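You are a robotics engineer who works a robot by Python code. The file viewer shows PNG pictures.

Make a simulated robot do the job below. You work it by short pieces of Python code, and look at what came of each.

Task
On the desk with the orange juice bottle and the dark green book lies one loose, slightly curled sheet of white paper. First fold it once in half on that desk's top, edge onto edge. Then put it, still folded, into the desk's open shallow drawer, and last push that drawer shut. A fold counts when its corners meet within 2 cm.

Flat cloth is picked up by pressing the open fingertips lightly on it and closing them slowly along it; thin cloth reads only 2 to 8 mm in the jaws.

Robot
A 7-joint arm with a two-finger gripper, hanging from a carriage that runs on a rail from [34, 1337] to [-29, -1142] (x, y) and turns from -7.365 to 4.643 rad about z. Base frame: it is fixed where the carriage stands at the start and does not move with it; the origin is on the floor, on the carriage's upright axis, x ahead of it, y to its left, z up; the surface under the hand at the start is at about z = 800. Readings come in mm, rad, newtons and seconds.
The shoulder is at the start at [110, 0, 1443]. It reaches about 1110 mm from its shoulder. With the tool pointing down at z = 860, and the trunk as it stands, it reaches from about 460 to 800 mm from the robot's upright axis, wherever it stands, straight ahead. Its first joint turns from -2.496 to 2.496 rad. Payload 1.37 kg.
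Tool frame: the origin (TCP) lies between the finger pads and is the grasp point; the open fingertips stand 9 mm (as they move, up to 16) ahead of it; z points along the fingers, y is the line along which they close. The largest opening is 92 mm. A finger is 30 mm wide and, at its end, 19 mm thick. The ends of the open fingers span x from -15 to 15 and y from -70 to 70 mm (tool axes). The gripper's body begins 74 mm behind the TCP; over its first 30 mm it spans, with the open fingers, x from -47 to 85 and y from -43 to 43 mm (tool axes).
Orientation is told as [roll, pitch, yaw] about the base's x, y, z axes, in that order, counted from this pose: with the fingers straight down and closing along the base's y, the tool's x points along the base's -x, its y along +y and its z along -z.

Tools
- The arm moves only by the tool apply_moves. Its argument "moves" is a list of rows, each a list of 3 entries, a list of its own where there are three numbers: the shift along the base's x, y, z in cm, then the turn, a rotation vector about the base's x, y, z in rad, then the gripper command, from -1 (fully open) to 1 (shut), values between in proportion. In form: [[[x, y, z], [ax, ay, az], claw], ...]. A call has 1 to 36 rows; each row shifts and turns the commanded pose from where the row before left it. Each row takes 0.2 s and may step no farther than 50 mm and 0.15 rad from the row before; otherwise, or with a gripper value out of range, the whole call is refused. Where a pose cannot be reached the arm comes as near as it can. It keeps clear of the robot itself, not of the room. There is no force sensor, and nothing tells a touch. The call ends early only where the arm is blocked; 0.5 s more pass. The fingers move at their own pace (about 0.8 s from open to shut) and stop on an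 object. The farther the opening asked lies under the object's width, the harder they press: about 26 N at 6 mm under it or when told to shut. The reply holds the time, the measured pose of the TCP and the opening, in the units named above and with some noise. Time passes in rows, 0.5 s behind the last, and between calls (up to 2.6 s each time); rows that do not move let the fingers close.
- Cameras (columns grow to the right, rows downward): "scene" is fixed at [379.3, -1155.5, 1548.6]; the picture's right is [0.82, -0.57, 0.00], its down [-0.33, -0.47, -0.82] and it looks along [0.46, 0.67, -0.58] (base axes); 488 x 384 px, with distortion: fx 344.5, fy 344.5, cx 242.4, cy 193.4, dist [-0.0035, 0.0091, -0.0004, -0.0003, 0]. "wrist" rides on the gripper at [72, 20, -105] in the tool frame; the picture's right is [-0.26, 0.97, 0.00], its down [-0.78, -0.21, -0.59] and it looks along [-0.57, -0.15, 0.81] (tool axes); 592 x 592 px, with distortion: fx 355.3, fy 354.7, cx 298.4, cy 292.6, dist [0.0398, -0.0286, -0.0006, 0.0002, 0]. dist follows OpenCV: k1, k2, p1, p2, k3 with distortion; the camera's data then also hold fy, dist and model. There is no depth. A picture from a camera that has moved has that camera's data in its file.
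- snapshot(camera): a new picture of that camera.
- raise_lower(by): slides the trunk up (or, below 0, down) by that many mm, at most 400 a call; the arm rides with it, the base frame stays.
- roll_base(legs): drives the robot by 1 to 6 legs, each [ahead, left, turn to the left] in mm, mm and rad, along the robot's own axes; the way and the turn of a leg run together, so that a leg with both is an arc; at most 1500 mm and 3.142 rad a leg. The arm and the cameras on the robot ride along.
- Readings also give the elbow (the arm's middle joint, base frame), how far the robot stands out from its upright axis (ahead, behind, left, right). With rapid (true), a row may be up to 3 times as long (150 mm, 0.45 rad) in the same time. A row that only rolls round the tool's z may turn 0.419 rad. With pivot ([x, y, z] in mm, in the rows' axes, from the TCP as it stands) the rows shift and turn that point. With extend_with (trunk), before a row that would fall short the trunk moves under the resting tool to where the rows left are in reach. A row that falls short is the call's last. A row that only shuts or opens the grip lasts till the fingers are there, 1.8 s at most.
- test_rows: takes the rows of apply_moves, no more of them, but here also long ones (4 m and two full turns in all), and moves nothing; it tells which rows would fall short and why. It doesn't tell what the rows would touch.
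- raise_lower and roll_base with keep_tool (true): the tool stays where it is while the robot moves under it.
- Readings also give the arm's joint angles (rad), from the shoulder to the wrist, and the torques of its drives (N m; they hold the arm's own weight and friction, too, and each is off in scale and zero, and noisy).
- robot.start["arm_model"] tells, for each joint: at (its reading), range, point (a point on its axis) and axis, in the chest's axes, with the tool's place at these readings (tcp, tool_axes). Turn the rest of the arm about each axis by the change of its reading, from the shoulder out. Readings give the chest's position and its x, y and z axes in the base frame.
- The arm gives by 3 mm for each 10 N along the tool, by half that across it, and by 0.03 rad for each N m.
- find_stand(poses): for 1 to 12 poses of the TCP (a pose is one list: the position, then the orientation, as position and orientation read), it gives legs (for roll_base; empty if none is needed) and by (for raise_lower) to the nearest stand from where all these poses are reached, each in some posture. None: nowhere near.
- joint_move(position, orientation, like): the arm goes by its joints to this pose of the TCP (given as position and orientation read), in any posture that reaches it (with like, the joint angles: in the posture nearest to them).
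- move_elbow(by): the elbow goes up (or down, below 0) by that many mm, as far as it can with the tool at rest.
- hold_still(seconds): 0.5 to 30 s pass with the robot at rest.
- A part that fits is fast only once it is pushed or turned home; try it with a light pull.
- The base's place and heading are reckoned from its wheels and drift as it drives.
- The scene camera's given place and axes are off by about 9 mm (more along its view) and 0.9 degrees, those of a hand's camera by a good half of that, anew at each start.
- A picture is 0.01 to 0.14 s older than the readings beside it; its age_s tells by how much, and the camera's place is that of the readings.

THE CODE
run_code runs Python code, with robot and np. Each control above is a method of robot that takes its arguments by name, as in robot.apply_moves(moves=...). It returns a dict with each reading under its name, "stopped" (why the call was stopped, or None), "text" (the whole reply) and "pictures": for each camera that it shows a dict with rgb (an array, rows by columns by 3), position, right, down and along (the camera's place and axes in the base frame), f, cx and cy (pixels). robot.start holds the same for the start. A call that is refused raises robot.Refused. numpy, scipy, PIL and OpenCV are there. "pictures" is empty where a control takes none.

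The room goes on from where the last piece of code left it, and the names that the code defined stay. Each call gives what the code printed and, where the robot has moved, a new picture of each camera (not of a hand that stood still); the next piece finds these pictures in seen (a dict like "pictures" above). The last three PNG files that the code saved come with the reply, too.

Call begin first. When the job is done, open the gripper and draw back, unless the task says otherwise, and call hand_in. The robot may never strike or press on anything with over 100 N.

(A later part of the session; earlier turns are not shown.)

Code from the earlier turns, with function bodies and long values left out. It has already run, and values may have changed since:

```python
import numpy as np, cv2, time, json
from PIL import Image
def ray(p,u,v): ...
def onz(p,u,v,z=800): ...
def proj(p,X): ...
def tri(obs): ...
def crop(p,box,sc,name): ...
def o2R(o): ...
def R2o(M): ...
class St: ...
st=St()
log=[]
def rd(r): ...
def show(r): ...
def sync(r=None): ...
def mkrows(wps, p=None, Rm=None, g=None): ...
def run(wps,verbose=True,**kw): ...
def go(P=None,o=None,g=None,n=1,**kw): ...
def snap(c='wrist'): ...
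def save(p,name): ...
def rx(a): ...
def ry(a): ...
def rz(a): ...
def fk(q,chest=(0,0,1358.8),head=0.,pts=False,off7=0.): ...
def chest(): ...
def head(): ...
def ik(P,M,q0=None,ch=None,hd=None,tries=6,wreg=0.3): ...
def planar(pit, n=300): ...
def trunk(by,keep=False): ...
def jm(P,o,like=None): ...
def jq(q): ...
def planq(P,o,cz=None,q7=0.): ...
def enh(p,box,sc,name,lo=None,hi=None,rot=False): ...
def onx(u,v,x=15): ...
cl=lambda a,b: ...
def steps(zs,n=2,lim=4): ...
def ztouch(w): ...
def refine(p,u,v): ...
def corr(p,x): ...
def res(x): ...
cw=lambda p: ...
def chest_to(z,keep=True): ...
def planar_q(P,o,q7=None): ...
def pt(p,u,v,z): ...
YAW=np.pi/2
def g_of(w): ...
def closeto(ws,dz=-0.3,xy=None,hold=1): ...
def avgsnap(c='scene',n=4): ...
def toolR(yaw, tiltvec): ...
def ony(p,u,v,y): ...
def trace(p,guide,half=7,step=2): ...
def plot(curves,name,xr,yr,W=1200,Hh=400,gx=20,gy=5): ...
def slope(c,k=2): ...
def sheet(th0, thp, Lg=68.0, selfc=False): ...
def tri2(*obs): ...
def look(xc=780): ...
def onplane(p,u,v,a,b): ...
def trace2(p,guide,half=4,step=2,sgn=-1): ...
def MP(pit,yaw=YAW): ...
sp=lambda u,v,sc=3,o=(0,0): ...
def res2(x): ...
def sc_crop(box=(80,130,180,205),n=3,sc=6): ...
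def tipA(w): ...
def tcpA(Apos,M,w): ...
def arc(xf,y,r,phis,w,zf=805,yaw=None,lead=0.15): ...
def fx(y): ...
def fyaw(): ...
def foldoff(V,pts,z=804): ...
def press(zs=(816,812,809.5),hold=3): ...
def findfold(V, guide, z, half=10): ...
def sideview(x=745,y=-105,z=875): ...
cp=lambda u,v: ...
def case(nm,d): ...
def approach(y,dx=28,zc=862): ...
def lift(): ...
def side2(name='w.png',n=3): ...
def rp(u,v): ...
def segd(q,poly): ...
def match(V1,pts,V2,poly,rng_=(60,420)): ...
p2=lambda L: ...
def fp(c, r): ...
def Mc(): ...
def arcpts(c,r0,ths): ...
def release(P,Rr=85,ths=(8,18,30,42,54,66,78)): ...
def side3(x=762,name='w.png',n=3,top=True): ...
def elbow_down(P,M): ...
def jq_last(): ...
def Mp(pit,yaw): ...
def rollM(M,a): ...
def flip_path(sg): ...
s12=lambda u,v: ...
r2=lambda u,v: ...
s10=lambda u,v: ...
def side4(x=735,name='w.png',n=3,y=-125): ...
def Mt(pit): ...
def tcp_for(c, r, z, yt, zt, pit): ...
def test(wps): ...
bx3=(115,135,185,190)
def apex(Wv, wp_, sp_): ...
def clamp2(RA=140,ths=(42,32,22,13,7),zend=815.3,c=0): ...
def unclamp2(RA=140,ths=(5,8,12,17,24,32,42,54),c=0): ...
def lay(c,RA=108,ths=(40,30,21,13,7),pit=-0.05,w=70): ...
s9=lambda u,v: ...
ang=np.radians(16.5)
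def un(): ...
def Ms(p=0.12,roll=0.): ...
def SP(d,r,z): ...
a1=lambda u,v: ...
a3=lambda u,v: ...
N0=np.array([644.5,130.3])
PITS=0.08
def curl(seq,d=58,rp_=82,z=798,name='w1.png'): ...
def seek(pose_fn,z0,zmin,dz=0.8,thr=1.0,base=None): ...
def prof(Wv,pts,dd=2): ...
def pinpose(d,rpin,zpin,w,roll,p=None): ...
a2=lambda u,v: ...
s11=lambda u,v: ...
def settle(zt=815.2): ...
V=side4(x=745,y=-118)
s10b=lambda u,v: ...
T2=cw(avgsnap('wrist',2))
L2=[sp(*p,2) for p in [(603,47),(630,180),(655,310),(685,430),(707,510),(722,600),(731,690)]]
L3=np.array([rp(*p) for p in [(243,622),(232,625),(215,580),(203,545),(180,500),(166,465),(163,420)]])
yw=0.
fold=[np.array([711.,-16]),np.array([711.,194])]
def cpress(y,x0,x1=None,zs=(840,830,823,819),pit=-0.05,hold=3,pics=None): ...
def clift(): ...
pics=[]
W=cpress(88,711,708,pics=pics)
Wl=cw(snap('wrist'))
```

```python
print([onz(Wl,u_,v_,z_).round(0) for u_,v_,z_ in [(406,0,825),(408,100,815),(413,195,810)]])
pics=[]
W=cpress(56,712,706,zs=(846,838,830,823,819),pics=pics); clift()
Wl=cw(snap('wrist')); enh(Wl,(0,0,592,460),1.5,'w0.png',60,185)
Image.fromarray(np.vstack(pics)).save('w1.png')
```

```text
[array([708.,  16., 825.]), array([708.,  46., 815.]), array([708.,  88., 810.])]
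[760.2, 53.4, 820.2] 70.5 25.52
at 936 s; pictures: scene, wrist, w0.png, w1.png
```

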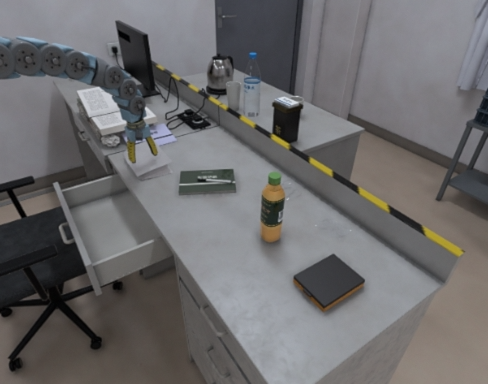

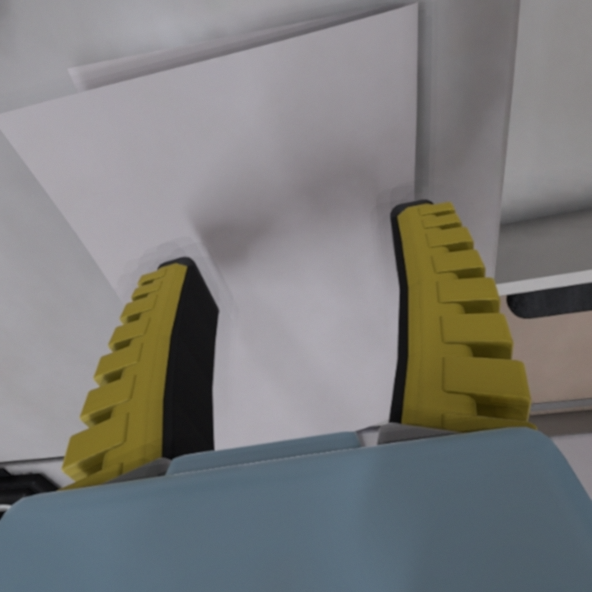

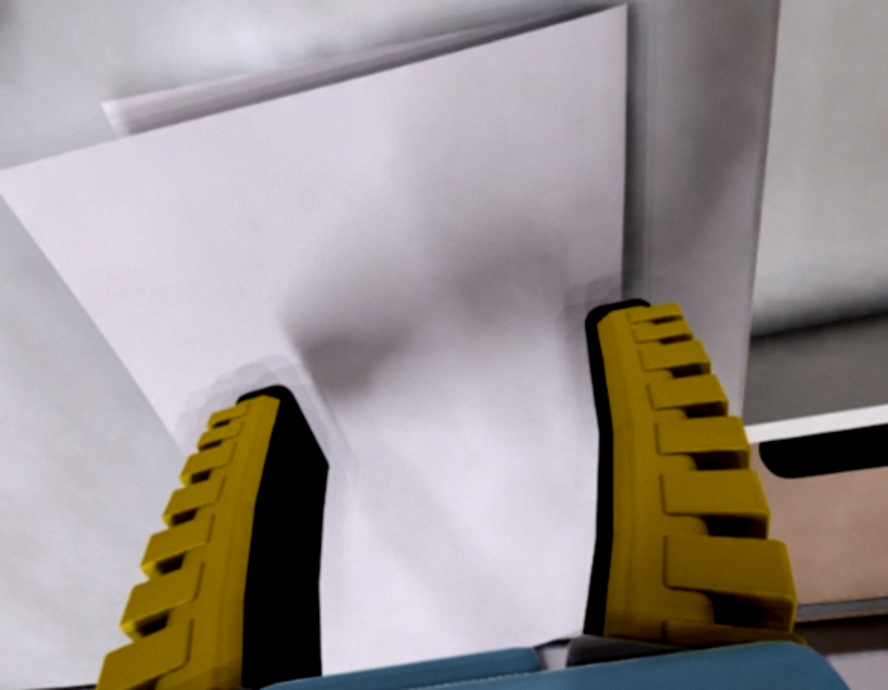

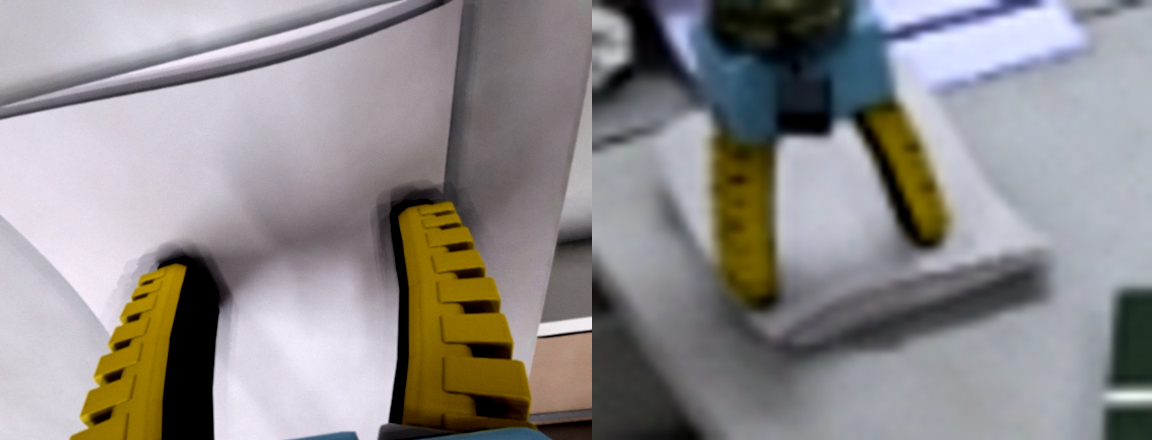

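```python
print([onz(Wl,u_,v_,z_).round(0) for u_,v_,z_ in [(417,3,828),(416,100,822),(415,190,814)]], [onz(W,u_,v_,z_).round(0) for u_,v_,z_ in [(461,0,815),(446,180,803)]])
pics=[]
W=cpress(28,708,701,zs=(846,838,830,823,818.5),pics=pics); clift()
W=cpress(2,707,698,zs=(846,838,830,823,818.5),pics=pics); clift()
Wl=cw(snap('wrist')); enh(Wl,(0,0,592,460),1.5,'w0.png',60,185)
Image.fromarray(np.vstack(pics)).save('w1.png')
V=side4(x=740,y=-118)
```

```text
[array([704., -16., 828.]), array([705.,  12., 822.]), array([706.,  49., 814.])] [array([702., -15., 815.]), array([703.,  33., 803.])]
[756.5, 25.4, 817.1] 70.5 24.32
[752.5, 0.6, 817.8] 70.5 23.88
at 958 s; pictures: scene, wrist, w0.png, w1.png, w.png
```

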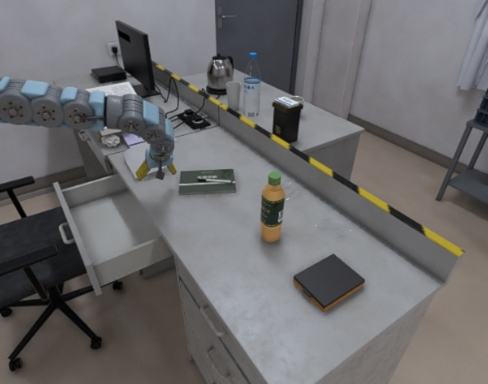

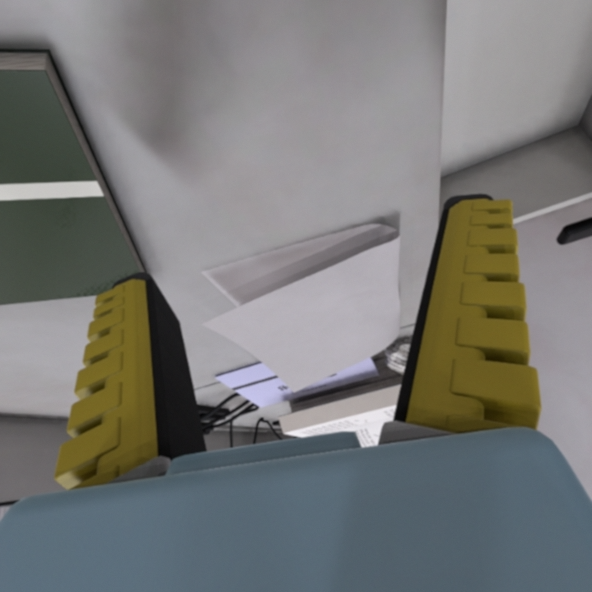

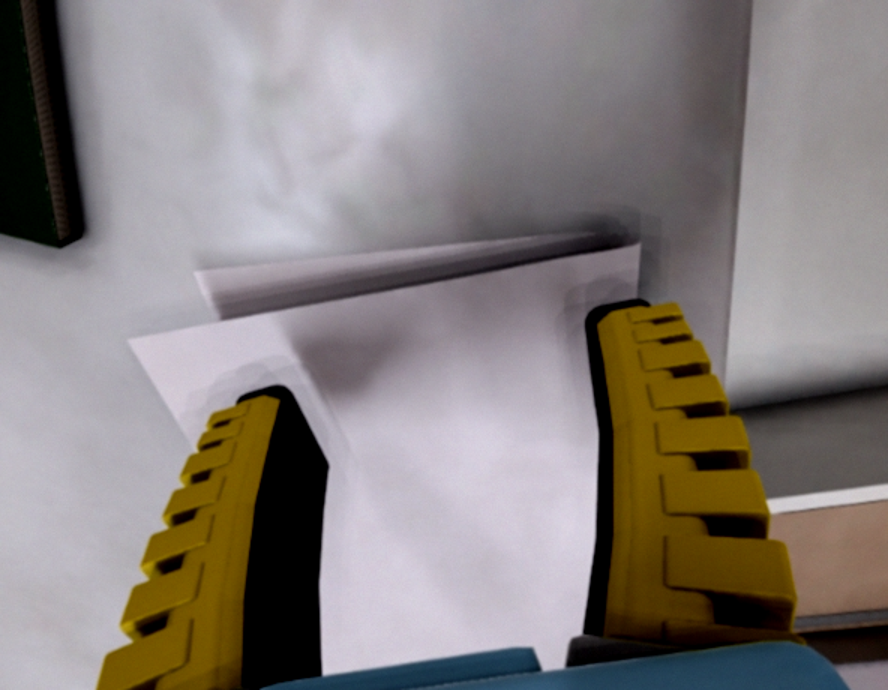

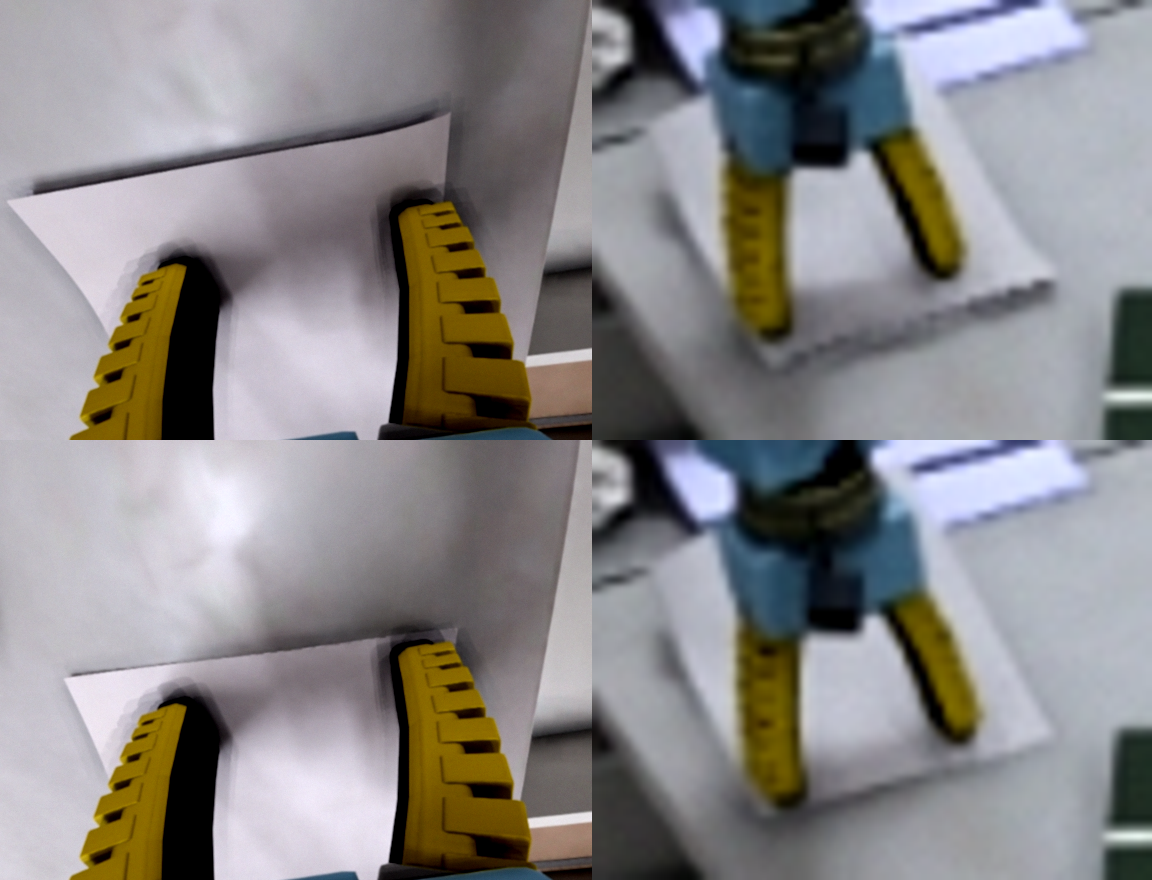

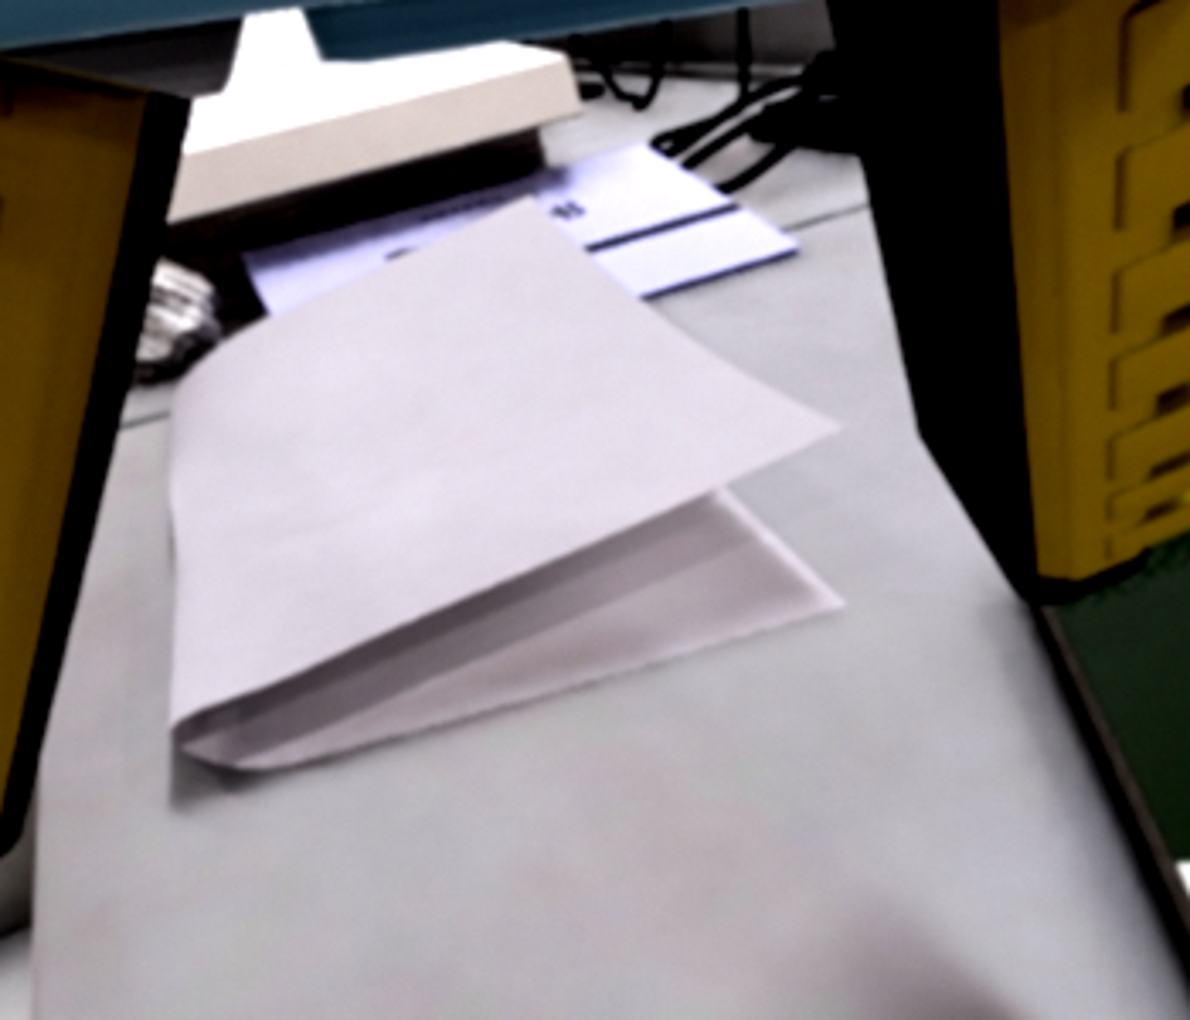

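```python
import inspect
print(st.p, st.g, chest())
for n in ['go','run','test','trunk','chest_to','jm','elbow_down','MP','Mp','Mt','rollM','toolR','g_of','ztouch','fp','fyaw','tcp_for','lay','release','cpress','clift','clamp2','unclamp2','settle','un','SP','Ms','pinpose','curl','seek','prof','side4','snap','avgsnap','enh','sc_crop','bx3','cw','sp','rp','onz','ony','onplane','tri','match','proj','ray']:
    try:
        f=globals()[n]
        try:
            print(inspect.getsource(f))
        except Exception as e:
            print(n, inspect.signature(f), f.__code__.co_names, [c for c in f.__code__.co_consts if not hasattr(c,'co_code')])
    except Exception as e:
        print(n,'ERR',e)
```

```text
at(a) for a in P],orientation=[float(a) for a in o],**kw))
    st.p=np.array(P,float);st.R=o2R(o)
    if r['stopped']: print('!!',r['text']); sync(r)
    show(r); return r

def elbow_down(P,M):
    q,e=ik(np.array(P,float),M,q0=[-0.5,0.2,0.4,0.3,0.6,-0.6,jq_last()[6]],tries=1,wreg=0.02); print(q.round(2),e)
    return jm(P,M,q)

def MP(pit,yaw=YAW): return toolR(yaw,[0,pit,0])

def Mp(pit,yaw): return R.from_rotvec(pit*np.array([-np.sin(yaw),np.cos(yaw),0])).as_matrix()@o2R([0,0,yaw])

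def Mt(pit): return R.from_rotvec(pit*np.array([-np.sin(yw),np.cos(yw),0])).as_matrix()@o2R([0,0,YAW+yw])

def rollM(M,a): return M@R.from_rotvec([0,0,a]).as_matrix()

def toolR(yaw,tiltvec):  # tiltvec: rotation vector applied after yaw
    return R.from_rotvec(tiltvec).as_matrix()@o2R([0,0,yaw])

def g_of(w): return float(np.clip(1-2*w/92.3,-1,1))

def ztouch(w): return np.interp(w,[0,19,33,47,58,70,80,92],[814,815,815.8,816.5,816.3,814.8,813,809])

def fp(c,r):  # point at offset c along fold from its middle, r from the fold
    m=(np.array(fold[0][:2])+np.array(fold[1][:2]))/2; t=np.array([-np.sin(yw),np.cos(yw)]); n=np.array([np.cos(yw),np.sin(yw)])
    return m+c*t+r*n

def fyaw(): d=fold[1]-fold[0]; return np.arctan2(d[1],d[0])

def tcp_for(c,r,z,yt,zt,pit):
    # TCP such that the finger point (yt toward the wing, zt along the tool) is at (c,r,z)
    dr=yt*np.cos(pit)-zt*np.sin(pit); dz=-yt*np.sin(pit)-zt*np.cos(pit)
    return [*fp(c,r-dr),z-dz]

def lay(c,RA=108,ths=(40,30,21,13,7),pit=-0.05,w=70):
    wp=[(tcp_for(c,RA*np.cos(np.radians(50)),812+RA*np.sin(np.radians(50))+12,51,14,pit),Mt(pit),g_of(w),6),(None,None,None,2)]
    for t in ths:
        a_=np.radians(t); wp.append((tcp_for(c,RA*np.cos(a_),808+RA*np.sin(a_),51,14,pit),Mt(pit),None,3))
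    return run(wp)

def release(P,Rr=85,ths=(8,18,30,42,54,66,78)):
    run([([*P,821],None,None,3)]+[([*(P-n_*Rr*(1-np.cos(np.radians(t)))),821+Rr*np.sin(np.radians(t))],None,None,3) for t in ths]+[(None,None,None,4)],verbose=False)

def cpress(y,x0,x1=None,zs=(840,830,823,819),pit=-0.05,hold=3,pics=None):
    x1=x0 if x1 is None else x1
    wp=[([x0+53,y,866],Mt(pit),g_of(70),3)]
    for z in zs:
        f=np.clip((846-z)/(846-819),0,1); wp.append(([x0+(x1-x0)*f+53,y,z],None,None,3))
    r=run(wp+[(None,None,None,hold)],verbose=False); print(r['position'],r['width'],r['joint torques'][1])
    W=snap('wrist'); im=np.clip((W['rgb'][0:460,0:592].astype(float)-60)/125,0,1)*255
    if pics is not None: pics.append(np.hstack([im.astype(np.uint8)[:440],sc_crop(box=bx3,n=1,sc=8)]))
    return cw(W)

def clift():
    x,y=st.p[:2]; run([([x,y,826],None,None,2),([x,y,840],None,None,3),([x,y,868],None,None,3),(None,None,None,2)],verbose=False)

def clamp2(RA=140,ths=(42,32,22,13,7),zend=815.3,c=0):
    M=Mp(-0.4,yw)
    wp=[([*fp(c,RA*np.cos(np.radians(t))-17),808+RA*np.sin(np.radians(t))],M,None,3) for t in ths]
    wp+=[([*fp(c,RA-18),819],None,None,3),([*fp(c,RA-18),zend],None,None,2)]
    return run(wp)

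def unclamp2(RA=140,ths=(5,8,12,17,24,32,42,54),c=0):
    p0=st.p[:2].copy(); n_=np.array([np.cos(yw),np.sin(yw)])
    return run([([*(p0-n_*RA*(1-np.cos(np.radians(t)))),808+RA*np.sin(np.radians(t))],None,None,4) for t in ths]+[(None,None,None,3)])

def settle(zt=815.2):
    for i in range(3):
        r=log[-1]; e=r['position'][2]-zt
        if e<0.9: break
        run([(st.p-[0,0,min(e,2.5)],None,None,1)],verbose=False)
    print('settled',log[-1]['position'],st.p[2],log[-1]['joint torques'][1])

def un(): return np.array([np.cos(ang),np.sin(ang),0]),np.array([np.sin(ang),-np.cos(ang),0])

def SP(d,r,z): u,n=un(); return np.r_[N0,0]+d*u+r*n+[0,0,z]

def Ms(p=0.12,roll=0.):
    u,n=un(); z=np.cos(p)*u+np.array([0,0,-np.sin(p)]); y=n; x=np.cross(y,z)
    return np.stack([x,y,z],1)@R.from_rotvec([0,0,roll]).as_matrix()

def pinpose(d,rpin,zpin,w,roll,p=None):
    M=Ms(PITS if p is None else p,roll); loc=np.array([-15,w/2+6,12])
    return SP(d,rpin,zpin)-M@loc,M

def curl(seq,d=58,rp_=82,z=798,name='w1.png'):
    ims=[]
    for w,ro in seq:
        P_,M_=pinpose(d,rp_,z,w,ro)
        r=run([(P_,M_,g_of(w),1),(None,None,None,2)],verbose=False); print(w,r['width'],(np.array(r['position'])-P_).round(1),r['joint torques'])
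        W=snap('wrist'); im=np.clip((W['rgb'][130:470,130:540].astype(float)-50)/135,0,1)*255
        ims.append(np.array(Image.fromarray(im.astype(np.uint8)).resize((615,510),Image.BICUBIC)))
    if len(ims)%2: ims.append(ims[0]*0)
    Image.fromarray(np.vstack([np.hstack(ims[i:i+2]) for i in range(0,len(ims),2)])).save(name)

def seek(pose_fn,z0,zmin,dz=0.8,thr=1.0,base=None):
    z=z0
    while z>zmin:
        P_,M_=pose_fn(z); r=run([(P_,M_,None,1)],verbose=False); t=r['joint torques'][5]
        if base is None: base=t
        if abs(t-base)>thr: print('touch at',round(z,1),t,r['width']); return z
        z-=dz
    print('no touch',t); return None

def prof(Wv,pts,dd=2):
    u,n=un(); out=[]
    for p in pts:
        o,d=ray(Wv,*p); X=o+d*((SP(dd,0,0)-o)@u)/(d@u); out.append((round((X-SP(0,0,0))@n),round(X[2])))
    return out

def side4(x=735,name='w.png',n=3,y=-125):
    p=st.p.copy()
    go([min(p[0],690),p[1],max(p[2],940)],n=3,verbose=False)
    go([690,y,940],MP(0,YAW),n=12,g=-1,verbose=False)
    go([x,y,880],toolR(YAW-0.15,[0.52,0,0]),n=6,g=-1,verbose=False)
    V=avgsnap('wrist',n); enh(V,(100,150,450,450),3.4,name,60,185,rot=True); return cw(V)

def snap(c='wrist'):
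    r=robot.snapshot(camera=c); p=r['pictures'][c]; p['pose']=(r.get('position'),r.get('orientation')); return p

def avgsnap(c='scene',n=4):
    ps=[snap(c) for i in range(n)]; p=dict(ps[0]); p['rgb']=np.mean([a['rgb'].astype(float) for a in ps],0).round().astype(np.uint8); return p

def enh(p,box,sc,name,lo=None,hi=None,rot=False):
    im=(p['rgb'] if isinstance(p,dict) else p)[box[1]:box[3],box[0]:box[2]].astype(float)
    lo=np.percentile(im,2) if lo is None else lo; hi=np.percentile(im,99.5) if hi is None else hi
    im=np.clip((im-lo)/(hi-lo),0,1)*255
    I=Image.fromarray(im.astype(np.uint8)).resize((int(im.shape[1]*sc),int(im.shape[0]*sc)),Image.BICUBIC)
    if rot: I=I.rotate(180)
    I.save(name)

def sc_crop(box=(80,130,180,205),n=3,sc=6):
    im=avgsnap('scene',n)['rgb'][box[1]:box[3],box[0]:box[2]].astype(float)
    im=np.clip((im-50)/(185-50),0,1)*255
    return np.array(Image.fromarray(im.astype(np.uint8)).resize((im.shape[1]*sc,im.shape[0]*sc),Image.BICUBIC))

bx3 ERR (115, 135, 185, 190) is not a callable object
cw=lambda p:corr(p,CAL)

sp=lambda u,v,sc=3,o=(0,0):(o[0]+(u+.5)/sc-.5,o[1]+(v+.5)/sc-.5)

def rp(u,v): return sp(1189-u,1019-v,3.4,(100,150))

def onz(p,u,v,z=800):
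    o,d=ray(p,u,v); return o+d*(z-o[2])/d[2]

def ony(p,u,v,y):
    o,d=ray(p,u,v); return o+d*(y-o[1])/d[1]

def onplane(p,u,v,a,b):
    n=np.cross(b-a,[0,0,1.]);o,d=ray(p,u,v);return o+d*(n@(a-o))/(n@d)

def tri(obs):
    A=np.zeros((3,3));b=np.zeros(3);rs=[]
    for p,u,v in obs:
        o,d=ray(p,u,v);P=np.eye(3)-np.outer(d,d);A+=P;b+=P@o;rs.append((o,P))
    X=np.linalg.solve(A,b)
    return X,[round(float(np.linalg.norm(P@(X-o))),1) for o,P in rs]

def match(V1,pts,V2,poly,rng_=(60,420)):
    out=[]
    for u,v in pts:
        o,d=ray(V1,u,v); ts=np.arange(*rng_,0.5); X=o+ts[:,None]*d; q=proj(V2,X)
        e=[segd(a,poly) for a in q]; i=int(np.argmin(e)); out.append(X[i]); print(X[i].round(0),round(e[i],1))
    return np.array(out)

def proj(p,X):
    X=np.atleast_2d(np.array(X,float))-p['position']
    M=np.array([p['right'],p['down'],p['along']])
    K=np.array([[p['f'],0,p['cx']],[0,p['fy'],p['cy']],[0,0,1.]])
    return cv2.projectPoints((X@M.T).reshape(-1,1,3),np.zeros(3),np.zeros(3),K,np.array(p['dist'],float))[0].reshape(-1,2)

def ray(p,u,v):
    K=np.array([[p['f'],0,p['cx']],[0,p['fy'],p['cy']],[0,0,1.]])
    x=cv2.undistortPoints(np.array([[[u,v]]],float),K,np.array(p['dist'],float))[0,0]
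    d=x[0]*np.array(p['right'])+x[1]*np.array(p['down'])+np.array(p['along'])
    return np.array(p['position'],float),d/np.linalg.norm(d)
at 958 s; pictures: none, as the robot has not moved
```

```python
print(st.p,st.g,chest(),fold,yw,YAW,PITS)
V=avgsnap('wrist',3); enh(V,(100,150,450,450),3.4,'w.png',60,185,rot=True); V=cw(V)
Image.fromarray(sc_crop(box=(80,110,220,220),n=4,sc=7)).save('s.png')
Image.fromarray(V['rgb']).save('w0.png')
```

```text
[ 740. -118.  880.] -1 [  -0.6   -0.1 1405. ] [array([711., -16.]), array([711., 194.])] 0.0 1.5707963267948966 0.08
at 958 s; pictures: w.png, s.png, w0.png
```

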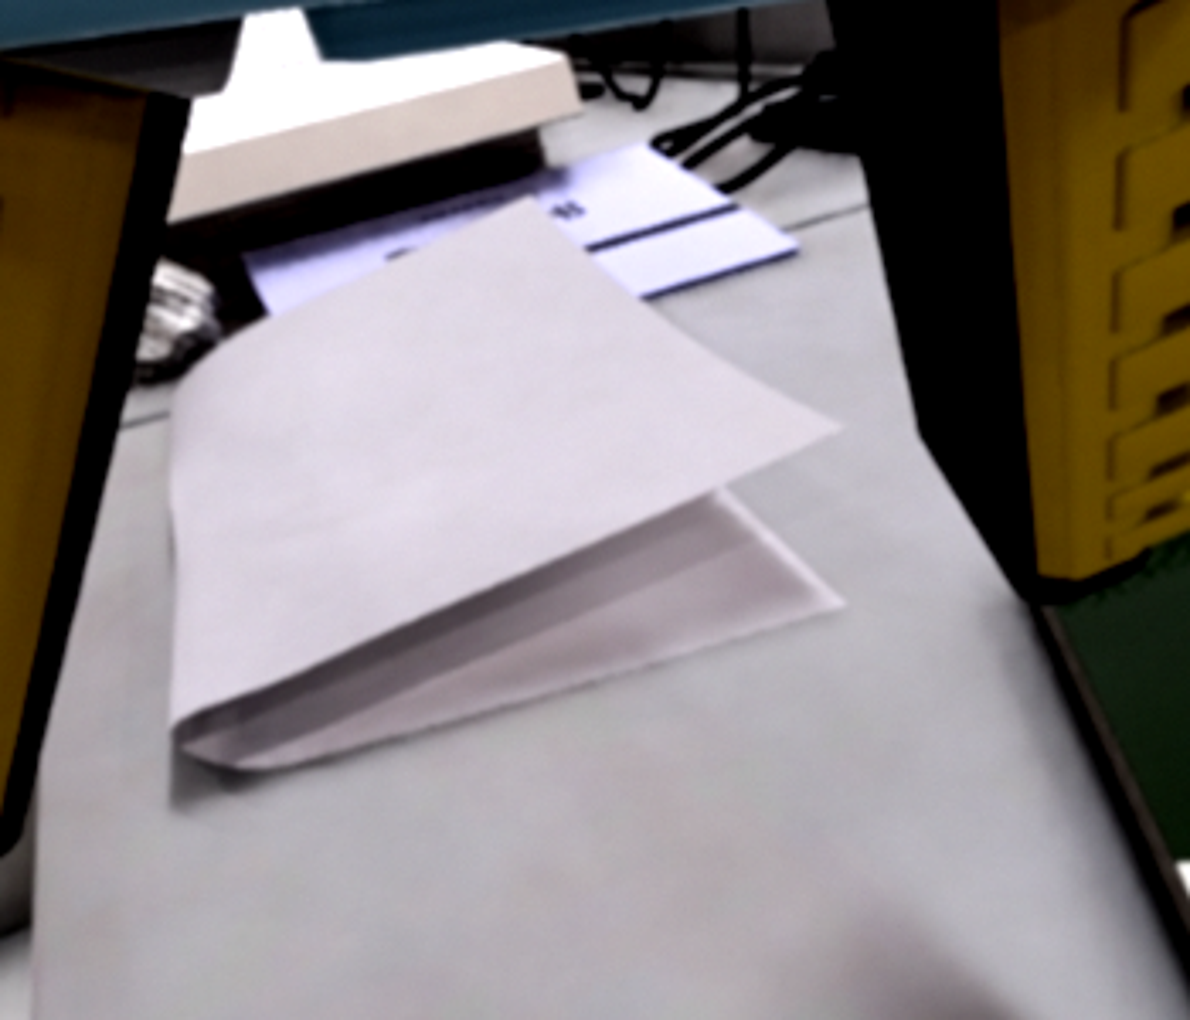

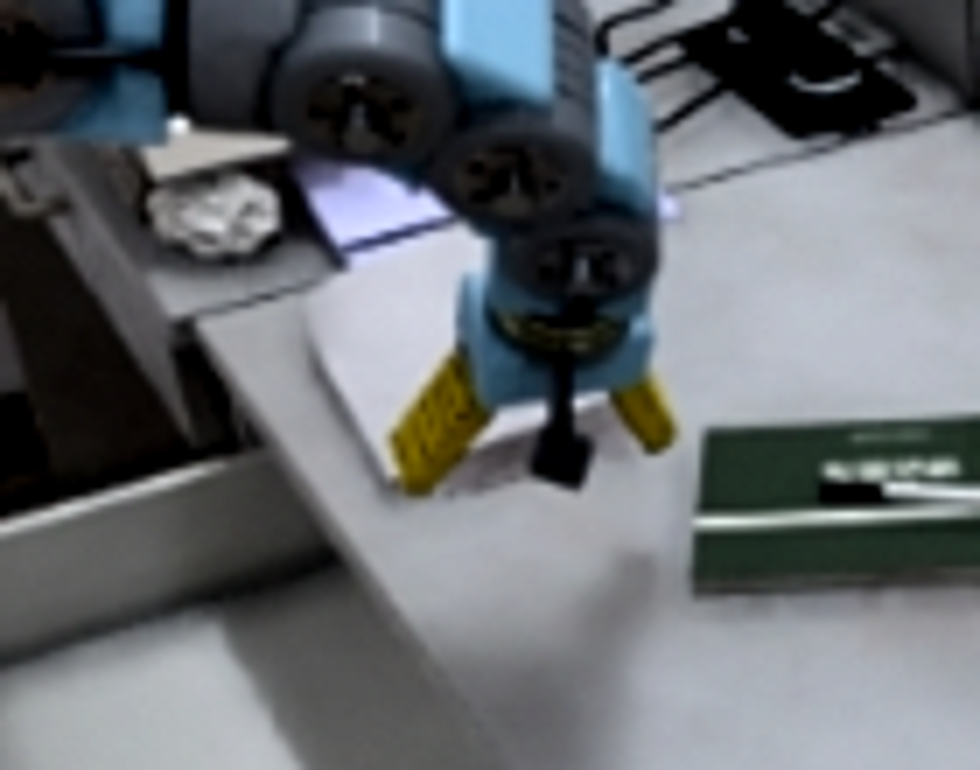

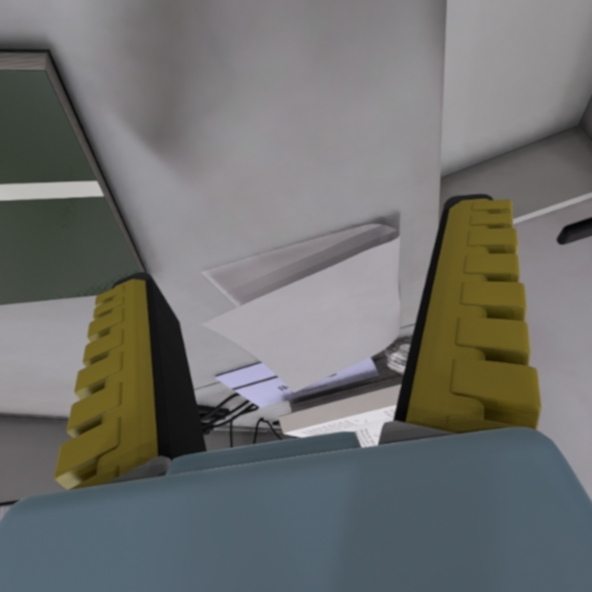

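```python
V1=V
print(onz(V1,*rp(846,604),801).round(0), ony(V1,*rp(843,427),-30).round(0), ony(V1,*rp(530,198),180).round(0))
print(ony(V1,*rp(240,770),-18).round(0),ony(V1,*rp(180,745),-17).round(0),ony(V1,*rp(175,722),-17).round(0))
go([700,-118,940],n=4,verbose=False)
r=go([700,-20,960],MP(-0.3,YAW),n=10)
print(r['joint angles'] if 'joint angles' in r else r.keys())
V2=cw(avgsnap('wrist',3)); Image.fromarray(V2['rgb']).resize((1184,1184),Image.BICUBIC).save('w.png')
```

```text
[827. -37. 801.] [835. -30. 837.] [852. 180. 856.]
[700. -18. 804.] [691. -17. 814.] [692. -17. 819.]
t 964.0 pos [701.6, -22.7, 959.4] ori [-0.296, 0.002, 1.569] w 91.9 stop None
  q [0.494, 0.166, -0.632, 0.408, -1.138, -0.609, -2.072] tau [-0.23, 19.21, -11.71, 2.64, 0.18, 0.4, -0.15] elbow [433.2, 88.7, 1145.9] trunk [-292.0, 289.0]
[0.494, 0.166, -0.632, 0.408, -1.138, -0.609, -2.072]
at 964 s; pictures: scene, wrist, w.png
```

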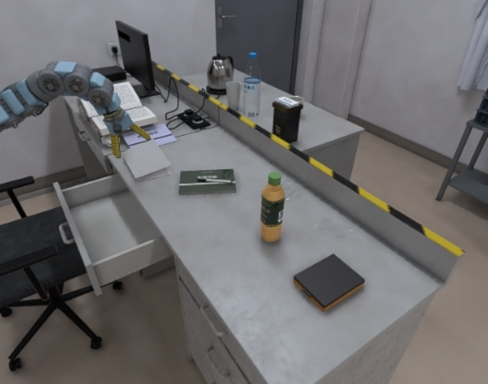

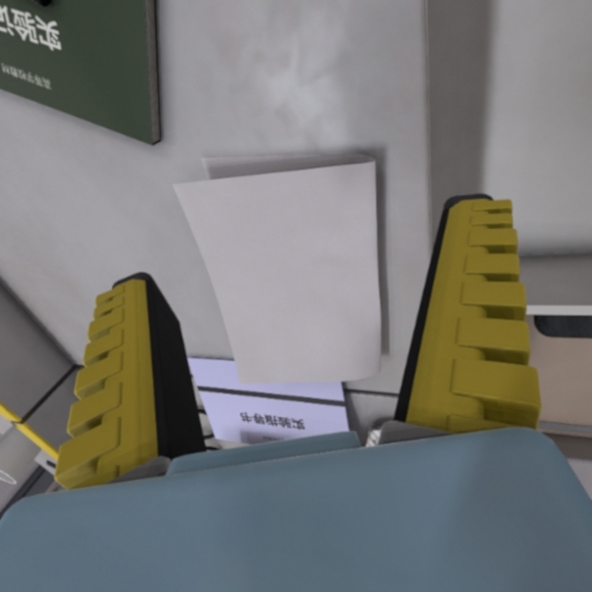

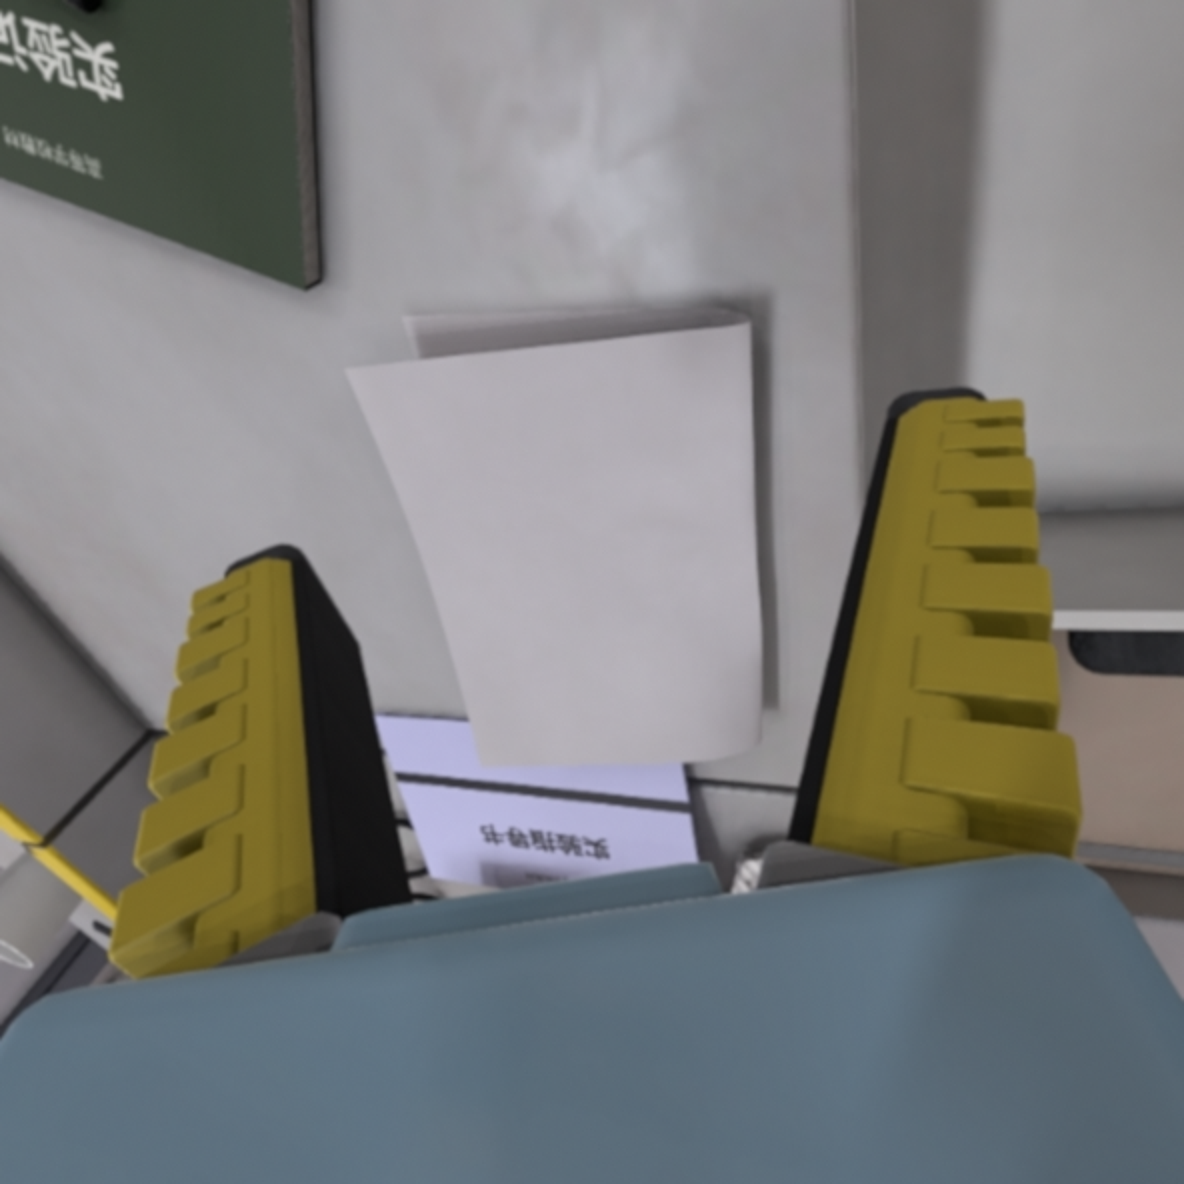

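```python
s2=lambda u,v:sp(u,v,2)
for nm,a,b in [('nearTop',(843,427),(347,369)),('nearBot',(846,604),(404,317)),('farTop',(530,198),(481,765)),('apexN',(175,722),(749,324)),('kink',(240,770),(722,308))]:
    X,e=tri([(V1,*rp(*a)),(V2,*s2(*b))]); print(nm,X.round(1),e)
print(onz(V2,*s2(762,738),815).round(0))
print(log[-1].keys())
```

```text
nearTop [833.6 -32.5 838.1] [0.6, 0.6]
nearBot [826.9 -37.8 801.5] [0.5, 0.5]
farTop [849.1 169.8 859.2] [1.2, 1.2]
apexN [691.8 -17.6 819.2] [0.2, 0.2]
kink [701.  -20.6 806.2] [0.9, 0.9]
[715. 191. 815.]
dict_keys(['stopped', 'text', 'time', 'position', 'orientation', 'width', 'joint angles', 'joint torques', 'elbow', "joints allow a turn about the tool's z of", 'trunk travel left (down, up)', 'robot x, y, heading', 'stands out', 'chest position', 'chest axes'])
at 964 s; pictures: none, as the robot has not moved
```

```python
print(len(log),N0,ang)
for i,r in enumerate(log[-125:]):
    print(len(log)-125+i,round(r['time']),np.round(r['position']).astype(int),np.round(r['orientation'],2),round(r['width']),round(r['chest position'][2]),np.round(r['joint angles'],1), r['joint torques'][1], r['joint torques'][5])
```

```text
-0.6  0.5  0.3 -0.1  0.1 -0.4 -1.7] 23.85 0.01
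332 750 [706  74 912] [-0.   -0.    1.58] 80 1337 [-0.8  0.3  0.6  0.3  0.8 -0.7 -1.3] 19.19 0.14
333 752 [730  75 939] [-0.   -0.    1.58] 92 1336 [-0.8  0.3  0.6  0.2  0.6 -0.7 -1.5] 20.55 0.0
334 755 [759  74 939] [ 0.01 -0.4   0.01] 92 1312 [-0.7  0.2  0.6  0.4  0.9 -0.6  0.4] 21.23 0.66
335 759 [834  73 814] [ 0.01 -0.4   0.01] 92 1312 [-0.8  0.3  0.4  0.2  0.5 -0.4  0.1] 20.45 -0.1
336 766 [777  75 918] [ 0.   -0.4   0.01] 92 1312 [-0.7  0.2  0.5  0.3  0.8 -0.6  0.4] 21.03 0.59
337 768 [698  74 953] [ 0.   -0.31  0.01] 92 1312 [-0.4  0.2  0.5  0.5  1.  -0.7  0.6] 22.39 0.62
338 770 [690  76 953] [ 0.   -0.3   0.01] 92 1302 [-0.5  0.2  0.6  0.5  1.1 -0.7  0.6] 20.98 0.51
339 772 [693  -7 946] [-0.06 -0.19  0.68] 92 1302 [-0.4  0.2  0.6  0.4  1.2 -0.7 -0.3] 19.24 0.17
340 774 [ 744 -118  880] [ 0.09 -0.51  1.4 ] 92 1302 [-0.   0.4  0.3  0.1  0.7 -0.7 -1.7] 31.93 0.0
341 781 [764 -12 833] [-0.05 -0.    1.57] 67 1385 [-0.6  0.3  0.4  0.1  0.4 -0.5 -1.7] 25.7 -0.02
342 784 [764 -12 820] [-0.05 -0.    1.57] 70 1385 [-0.5  0.3  0.4  0.1  0.4 -0.5 -1.7] 24.54 0.25
343 785 [765 -12 818] [-0.05 -0.    1.57] 70 1385 [-0.5  0.3  0.4  0.1  0.3 -0.5 -1.7] 17.72 0.21
344 800 [723 -12 904] [-0.05  0.01  1.57] 70 1384 [-0.7  0.2  0.6  0.2  0.8 -0.6 -1.5] 19.58 0.16
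345 801 [726  60 941] [-0.05  0.    1.58] 92 1388 [-0.7  0.3  0.5  0.3  0.7 -0.7 -1.4] 20.29 0.18
346 804 [759  76 941] [ 0.  -0.4  0. ] 92 1360 [-0.7  0.2  0.6  0.3  0.9 -0.6  0.4] 18.87 0.57
347 809 [814  78 817] [-0.   -0.39  0.  ] 92 1368 [-0.8  0.3  0.4  0.2  0.5 -0.4  0.1] 23.21 0.85
348 817 [779  51 818] [ 0.   -0.4  -1.39] 92 1368 [-0.5  0.4  0.2  0.  -0.3 -0.5  1.6] 28.41 0.01
349 818 [771  50 819] [ 0.   -0.4  -1.58] 92 1368 [-0.3  0.4  0.1  0.  -0.4 -0.5  1.9] 27.44 -0.12
350 825 [771 114 918] [ 0.   -0.4  -1.58] 92 1369 [-0.4  0.6  0.  -0.1 -0.4 -0.4  2. ] 30.45 -0.26
351 827 [738 101 984] [ 0.   -0.4  -1.57] 92 1375 [-0.8  0.6  0.4 -0.2 -0.7 -0.4  1.9] 24.89 -0.04
352 839 [609  81 815] [ 0.01  1.46 -2.84] 92 1461 [ 0.4 -0.1 -0.1  0.3  1.9 -0.2  0.8] 9.55 -1.54
353 841 [594 142 849] [ 0.02  1.45 -2.84] 92 1461 [ 0.2 -0.1 -0.2  0.3  1.7 -0.2  0.9] 6.74 -0.76
354 843 [593  87 850] [ 0.02  1.45 -2.84] 92 1461 [ 0.2 -0.1 -0.1  0.4  1.8 -0.2  1. ] 8.31 -0.78
355 844 [593  87 850] [ 0.02  1.45 -2.84] 70 1461 [ 0.2 -0.1 -0.1  0.4  1.8 -0.2  1. ] 8.98 -0.8
356 846 [593  87 850] [ 0.02  1.45 -2.84] 58 1461 [ 0.2 -0.1 -0.1  0.4  1.8 -0.2  1. ] 8.58 -0.98
357 847 [593  87 850] [ 0.02  1.45 -2.84] 49 1461 [ 0.2 -0.1 -0.1  0.4  1.8 -0.2  1. ] 8.83 -0.8
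358 849 [593  87 850] [ 0.02  1.45 -2.83] 41 1461 [ 0.2 -0.1 -0.1  0.4  1.8 -0.2  1. ] 8.71 -0.77
359 851 [633  97 827] [-0.83  1.46  2.6 ] 70 1461 [ 0.4 -0.  -0.2  0.3  1.9 -0.2  0.8] 11.09 -1.15
360 853 [661 107 825] [-0.83  1.46  2.6 ] 70 1461 [ 0.4 -0.  -0.2  0.2  1.9 -0.2  0.8] 12.45 -1.26
361 856 [700 120 823] [-0.83  1.45  2.6 ] 70 1461 [ 0.5  0.  -0.2  0.2  1.9 -0.2  0.6] 12.93 -1.36
362 857 [701 120 824] [-0.83  1.45  2.6 ] 70 1461 [ 0.5  0.  -0.2  0.2  1.9 -0.2  0.6] 11.92 -1.46
363 858 [702 120 822] [-0.83  1.46  2.6 ] 70 1461 [ 0.5  0.  -0.2  0.2  1.9 -0.2  0.6] 10.83 -1.46
364 858 [701 121 822] [-0.83  1.45  2.6 ] 70 1461 [ 0.5  0.  -0.2  0.2  1.9 -0.2  0.6] 12.84 -1.42
365 859 [702 120 820] [-0.83  1.45  2.6 ] 70 1461 [ 0.5  0.  -0.2  0.2  1.9 -0.2  0.6] 9.9 -0.3
366 860 [702 118 820] [-0.82  1.46  2.61] 64 1461 [ 0.5  0.  -0.2  0.2  1.9 -0.2  0.6] 5.91 2.19
367 860 [703 116 820] [-0.8   1.46  2.63] 62 1461 [ 0.5  0.  -0.2  0.2  1.9 -0.2  0.6] 5.74 1.71
368 862 [703 112 821] [-1.    1.42  2.43] 54 1461 [ 0.5  0.  -0.2  0.2  1.9 -0.2  0.6] 11.92 -1.32
369 863 [702 108 823] [-1.14  1.38  2.29] 52 1461 [ 0.5  0.  -0.2  0.2  1.9 -0.2  0.7] 12.48 -1.11
370 864 [702 108 823] [-1.14  1.38  2.29] 52 1461 [ 0.5  0.  -0.2  0.2  1.9 -0.2  0.7] 12.71 -1.26
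371 864 [702 107 822] [-1.14  1.38  2.29] 52 1461 [ 0.5  0.  -0.2  0.2  1.9 -0.2  0.7] 9.34 0.11
372 865 [703 106 822] [-1.13  1.38  2.29] 47 1461 [ 0.5  0.  -0.2  0.2  1.9 -0.2  0.7] 2.73 4.12
373 866 [706 104 821] [-1.17  1.37  2.26] 44 1461 [ 0.5  0.  -0.2  0.2  1.9 -0.2  0.7] 3.71 5.01
374 867 [705 104 821] [-1.18  1.36  2.24] 40 1461 [ 0.5  0.  -0.2  0.2  1.9 -0.2  0.7] -1.12 7.48
375 869 [706 101 821] [-1.22  1.36  2.2 ] 34 1461 [ 0.5  0.  -0.2  0.2  1.9 -0.2  0.7] -2.13 6.65
376 871 [704 103 822] [-1.17  1.37  2.26] 45 1461 [ 0.5  0.  -0.2  0.2  1.9 -0.2  0.7] 1.5 2.83
377 872 [703 107 821] [-1.14  1.38  2.29] 52 1461 [ 0.5  0.  -0.2  0.2  1.9 -0.2  0.7] 2.05 2.99
378 873 [703 110 822] [-1.    1.42  2.42] 60 1461 [ 0.5  0.  -0.2  0.2  1.9 -0.2  0.6] 2.59 1.91
379 874 [701 114 821] [-0.87  1.45  2.56] 69 1461 [ 0.5  0.  -0.2  0.2  1.9 -0.2  0.6] 1.97 1.95
380 875 [699 116 824] [-0.88  1.44  2.55] 69 1461 [ 0.5  0.  -0.2  0.2  1.9 -0.2  0.6] 12.2 -1.18
381 876 [674 103 826] [-0.89  1.44  2.54] 69 1461 [ 0.5  0.  -0.2  0.2  1.8 -0.2  0.8] 10.59 -1.09
382 878 [636  91 824] [-0.89  1.44  2.54] 69 1462 [ 0.4 -0.  -0.2  0.3  1.9 -0.2  0.8] 10.48 -0.98
383 880 [605  72 823] [ 0.01  1.45 -2.84] 92 1462 [ 0.4 -0.1 -0.1  0.3  1.8 -0.2  0.9] 9.77 -0.97
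384 882 [604  72 959] [ 0.02  1.45 -2.84] 92 1462 [ 0.1 -0.1 -0.   0.5  1.1 -0.1  2. ] 9.14 0.19
385 893 [771  42 816] [ 0.   -0.4  -1.33] 92 1403 [ 0.1  0.4 -0.2  0.1 -0.6 -0.5  1.7] 27.52 0.05
386 894 [780  44 815] [ 0.   -0.4  -1.33] 92 1403 [-0.2  0.4 -0.   0.  -0.4 -0.4  1.7] 30.51 -0.12
387 896 [812  60 816] [ 0.   -0.41 -0.77] 92 1404 [-0.2  0.5 -0.  -0.1 -0.5 -0.2  1.4] 30.19 0.13
388 898 [817  72 815] [-0.   -0.4  -0.38] 92 1404 [-0.1  0.5 -0.1 -0.2 -0.5 -0.2  1.1] 28.54 -0.28
389 901 [817  83 815] [-0.01 -0.4  -0.  ] 92 1404 [ 0.1  0.5 -0.2 -0.2 -0.3 -0.1  0.6] 27.58 0.31
390 907 [778  84 896] [-0.  -0.4 -0. ] 92 1404 [ 0.7  0.6 -0.6 -0.2 -0.  -0.2  0.7] 17.98 0.47
391 908 [768  82 905] [ 0.   -0.39 -0.  ] 92 1400 [ 0.6  0.7 -0.6 -0.3  0.3 -0.1  0.4] 18.73 0.61
392 908 [768  82 905] [ 0.   -0.38 -0.  ] 92 1400 [ 0.6  0.7 -0.6 -0.3  0.3 -0.1  0.4] 18.83 0.66
393 909 [766  76 906] [-0.02 -0.37  0.07] 92 1400 [ 0.6  0.7 -0.6 -0.3  0.4 -0.1  0.3] 18.43 -0.13
394 912 [ 745 -120  880] [ 0.08 -0.51  1.4 ] 92 1401 [ 0.6  0.4 -0.1  0.   0.4 -0.5 -1.8] 29.46 -0.29
395 914 [ 702 -100  931] [ 0.   -0.    1.57] 92 1401 [ 1.   0.6 -0.6 -0.2  0.3 -0.4 -1.5] 16.81 -0.05
396 916 [736  58 914] [0.   0.   1.57] 92 1401 [ 0.6  0.6 -0.5 -0.1  0.1 -0.4 -1.2] 21.59 -0.07
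397 917 [757 105 889] [-0.04 -0.    1.57] 70 1401 [ 0.4  0.5 -0.4 -0.1 -0.  -0.4 -1.2] 22.23 -0.31
398 920 [763 119 819] [-0.04 -0.    1.57] 70 1401 [ 0.2  0.4 -0.3 -0.  -0.2 -0.4 -1.2] 27.02 0.06
399 923 [764 119 868] [-0.05  0.    1.57] 70 1401 [ 0.4  0.5 -0.4 -0.1 -0.1 -0.4 -1.2] 25.62 0.42
400 927 [763  85 818] [-0.04  0.    1.57] 70 1401 [ 0.3  0.5 -0.3 -0.1 -0.2 -0.4 -1.2] 26.15 0.12
401 930 [762  86 868] [-0.05  0.    1.57] 70 1401 [ 0.4  0.5 -0.4 -0.1 -0.1 -0.4 -1.2] 23.88 0.22
402 934 [760  53 820] [-0.05 -0.    1.57] 70 1401 [ 0.4  0.5 -0.3 -0.1 -0.1 -0.3 -1.3] 25.52 0.08
403 936 [759  54 867] [-0.05  0.    1.57] 70 1401 [ 0.5  0.5 -0.4 -0.1 -0.  -0.3 -1.3] 25.35 0.26
404 940 [756  25 817] [-0.04  0.    1.57] 70 1401 [ 0.4  0.5 -0.3 -0.1 -0.1 -0.3 -1.3] 24.32 -0.17
405 943 [755  26 868] [-0.05  0.    1.57] 70 1401 [ 0.5  0.5 -0.4 -0.1  0.  -0.3 -1.3] 24.57 0.06
406 947 [752   1 818] [-0.04  0.    1.57] 70 1401 [ 0.5  0.5 -0.3 -0.1 -0.1 -0.3 -1.4] 23.88 -0.11
407 950 [752  -1 867] [-0.04  0.    1.57] 70 1401 [ 0.6  0.5 -0.4 -0.2  0.  -0.3 -1.4] 25.19 0.02
408 954 [704   1 930] [ 0.   -0.    1.57] 70 1394 [ 0.8  0.7 -0.6 -0.2  0.5 -0.3 -1.4] 17.08 0.24
409 956 [ 690 -120  941] [-0.   -0.    1.57] 92 1408 [ 1.   0.7 -0.6 -0.2  0.5 -0.3 -1.6] 17.21 -0.4
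410 958 [ 741 -119  878] [ 0.09 -0.52  1.4 ] 92 1405 [ 0.6  0.4 -0.1  0.   0.4 -0.5 -1.8] 30.64 -0.23
411 960 [ 701 -121  938] [ 0.09 -0.52  1.4 ] 92 1405 [ 1.2  0.5 -0.5 -0.   0.3 -0.5 -1.7] 21.24 0.29
412 964 [702 -23 959] [-0.3   0.    1.57] 92 1375 [ 0.5  0.2 -0.6  0.4 -1.1 -0.6 -2.1] 19.21 0.4
at 964 s; pictures: none, as the robot has not moved
```

```python
fold=[np.array([692.,-17.6]),np.array([715.,191.])]; yw=fyaw()-np.pi/2; print(yw,fp(0,72))
r=go([*fp(0,70),940],Mp(-0.4,yw),g=-1,n=16)
chest_to(1362)
C0=fp(0,72); C1=np.array([775.,80.]); rho=135-18-72
wps=[([*fp(0,117),815.3],Mp(-0.4,yw),None,1)]
for f in (0.25,0.5,0.75,1):
    a=yw+(np.pi/2-yw)*f; C=C0+(C1-C0)*f
    wps.append(([*(C+rho*np.array([np.cos(a),np.sin(a)])),815.3],Mp(-0.4,a),None,1))
test(wps)
```

```text
-0.10981529335767237 [775.066  78.809]
t 967.7 pos [774.9, 78.0, 939.6] ori [0.002, -0.398, -0.11] w 91.9 stop None
  q [0.421, 0.208, -0.553, 0.309, -0.942, -0.541, 0.016] tau [-0.05, 19.71, -13.63, 2.91, 0.0, 0.61, -0.28] elbow [454.4, 110.3, 1129.6] trunk [-300.0, 281.0]
t 968.5 pos [775.3, 78.2, 940.1] ori [0.0, -0.401, -0.109] w 91.9 stop None
  q [0.419, 0.213, -0.562, 0.314, -0.955, -0.55, 0.005] tau [-0.1, 20.7, -13.3, 4.53, -0.03, 0.57, -0.17] elbow [456.8, 111.8, 1119.2] trunk [-279.0, 302.0]
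every row is in reach
at 969 s; pictures: scene, wrist
```

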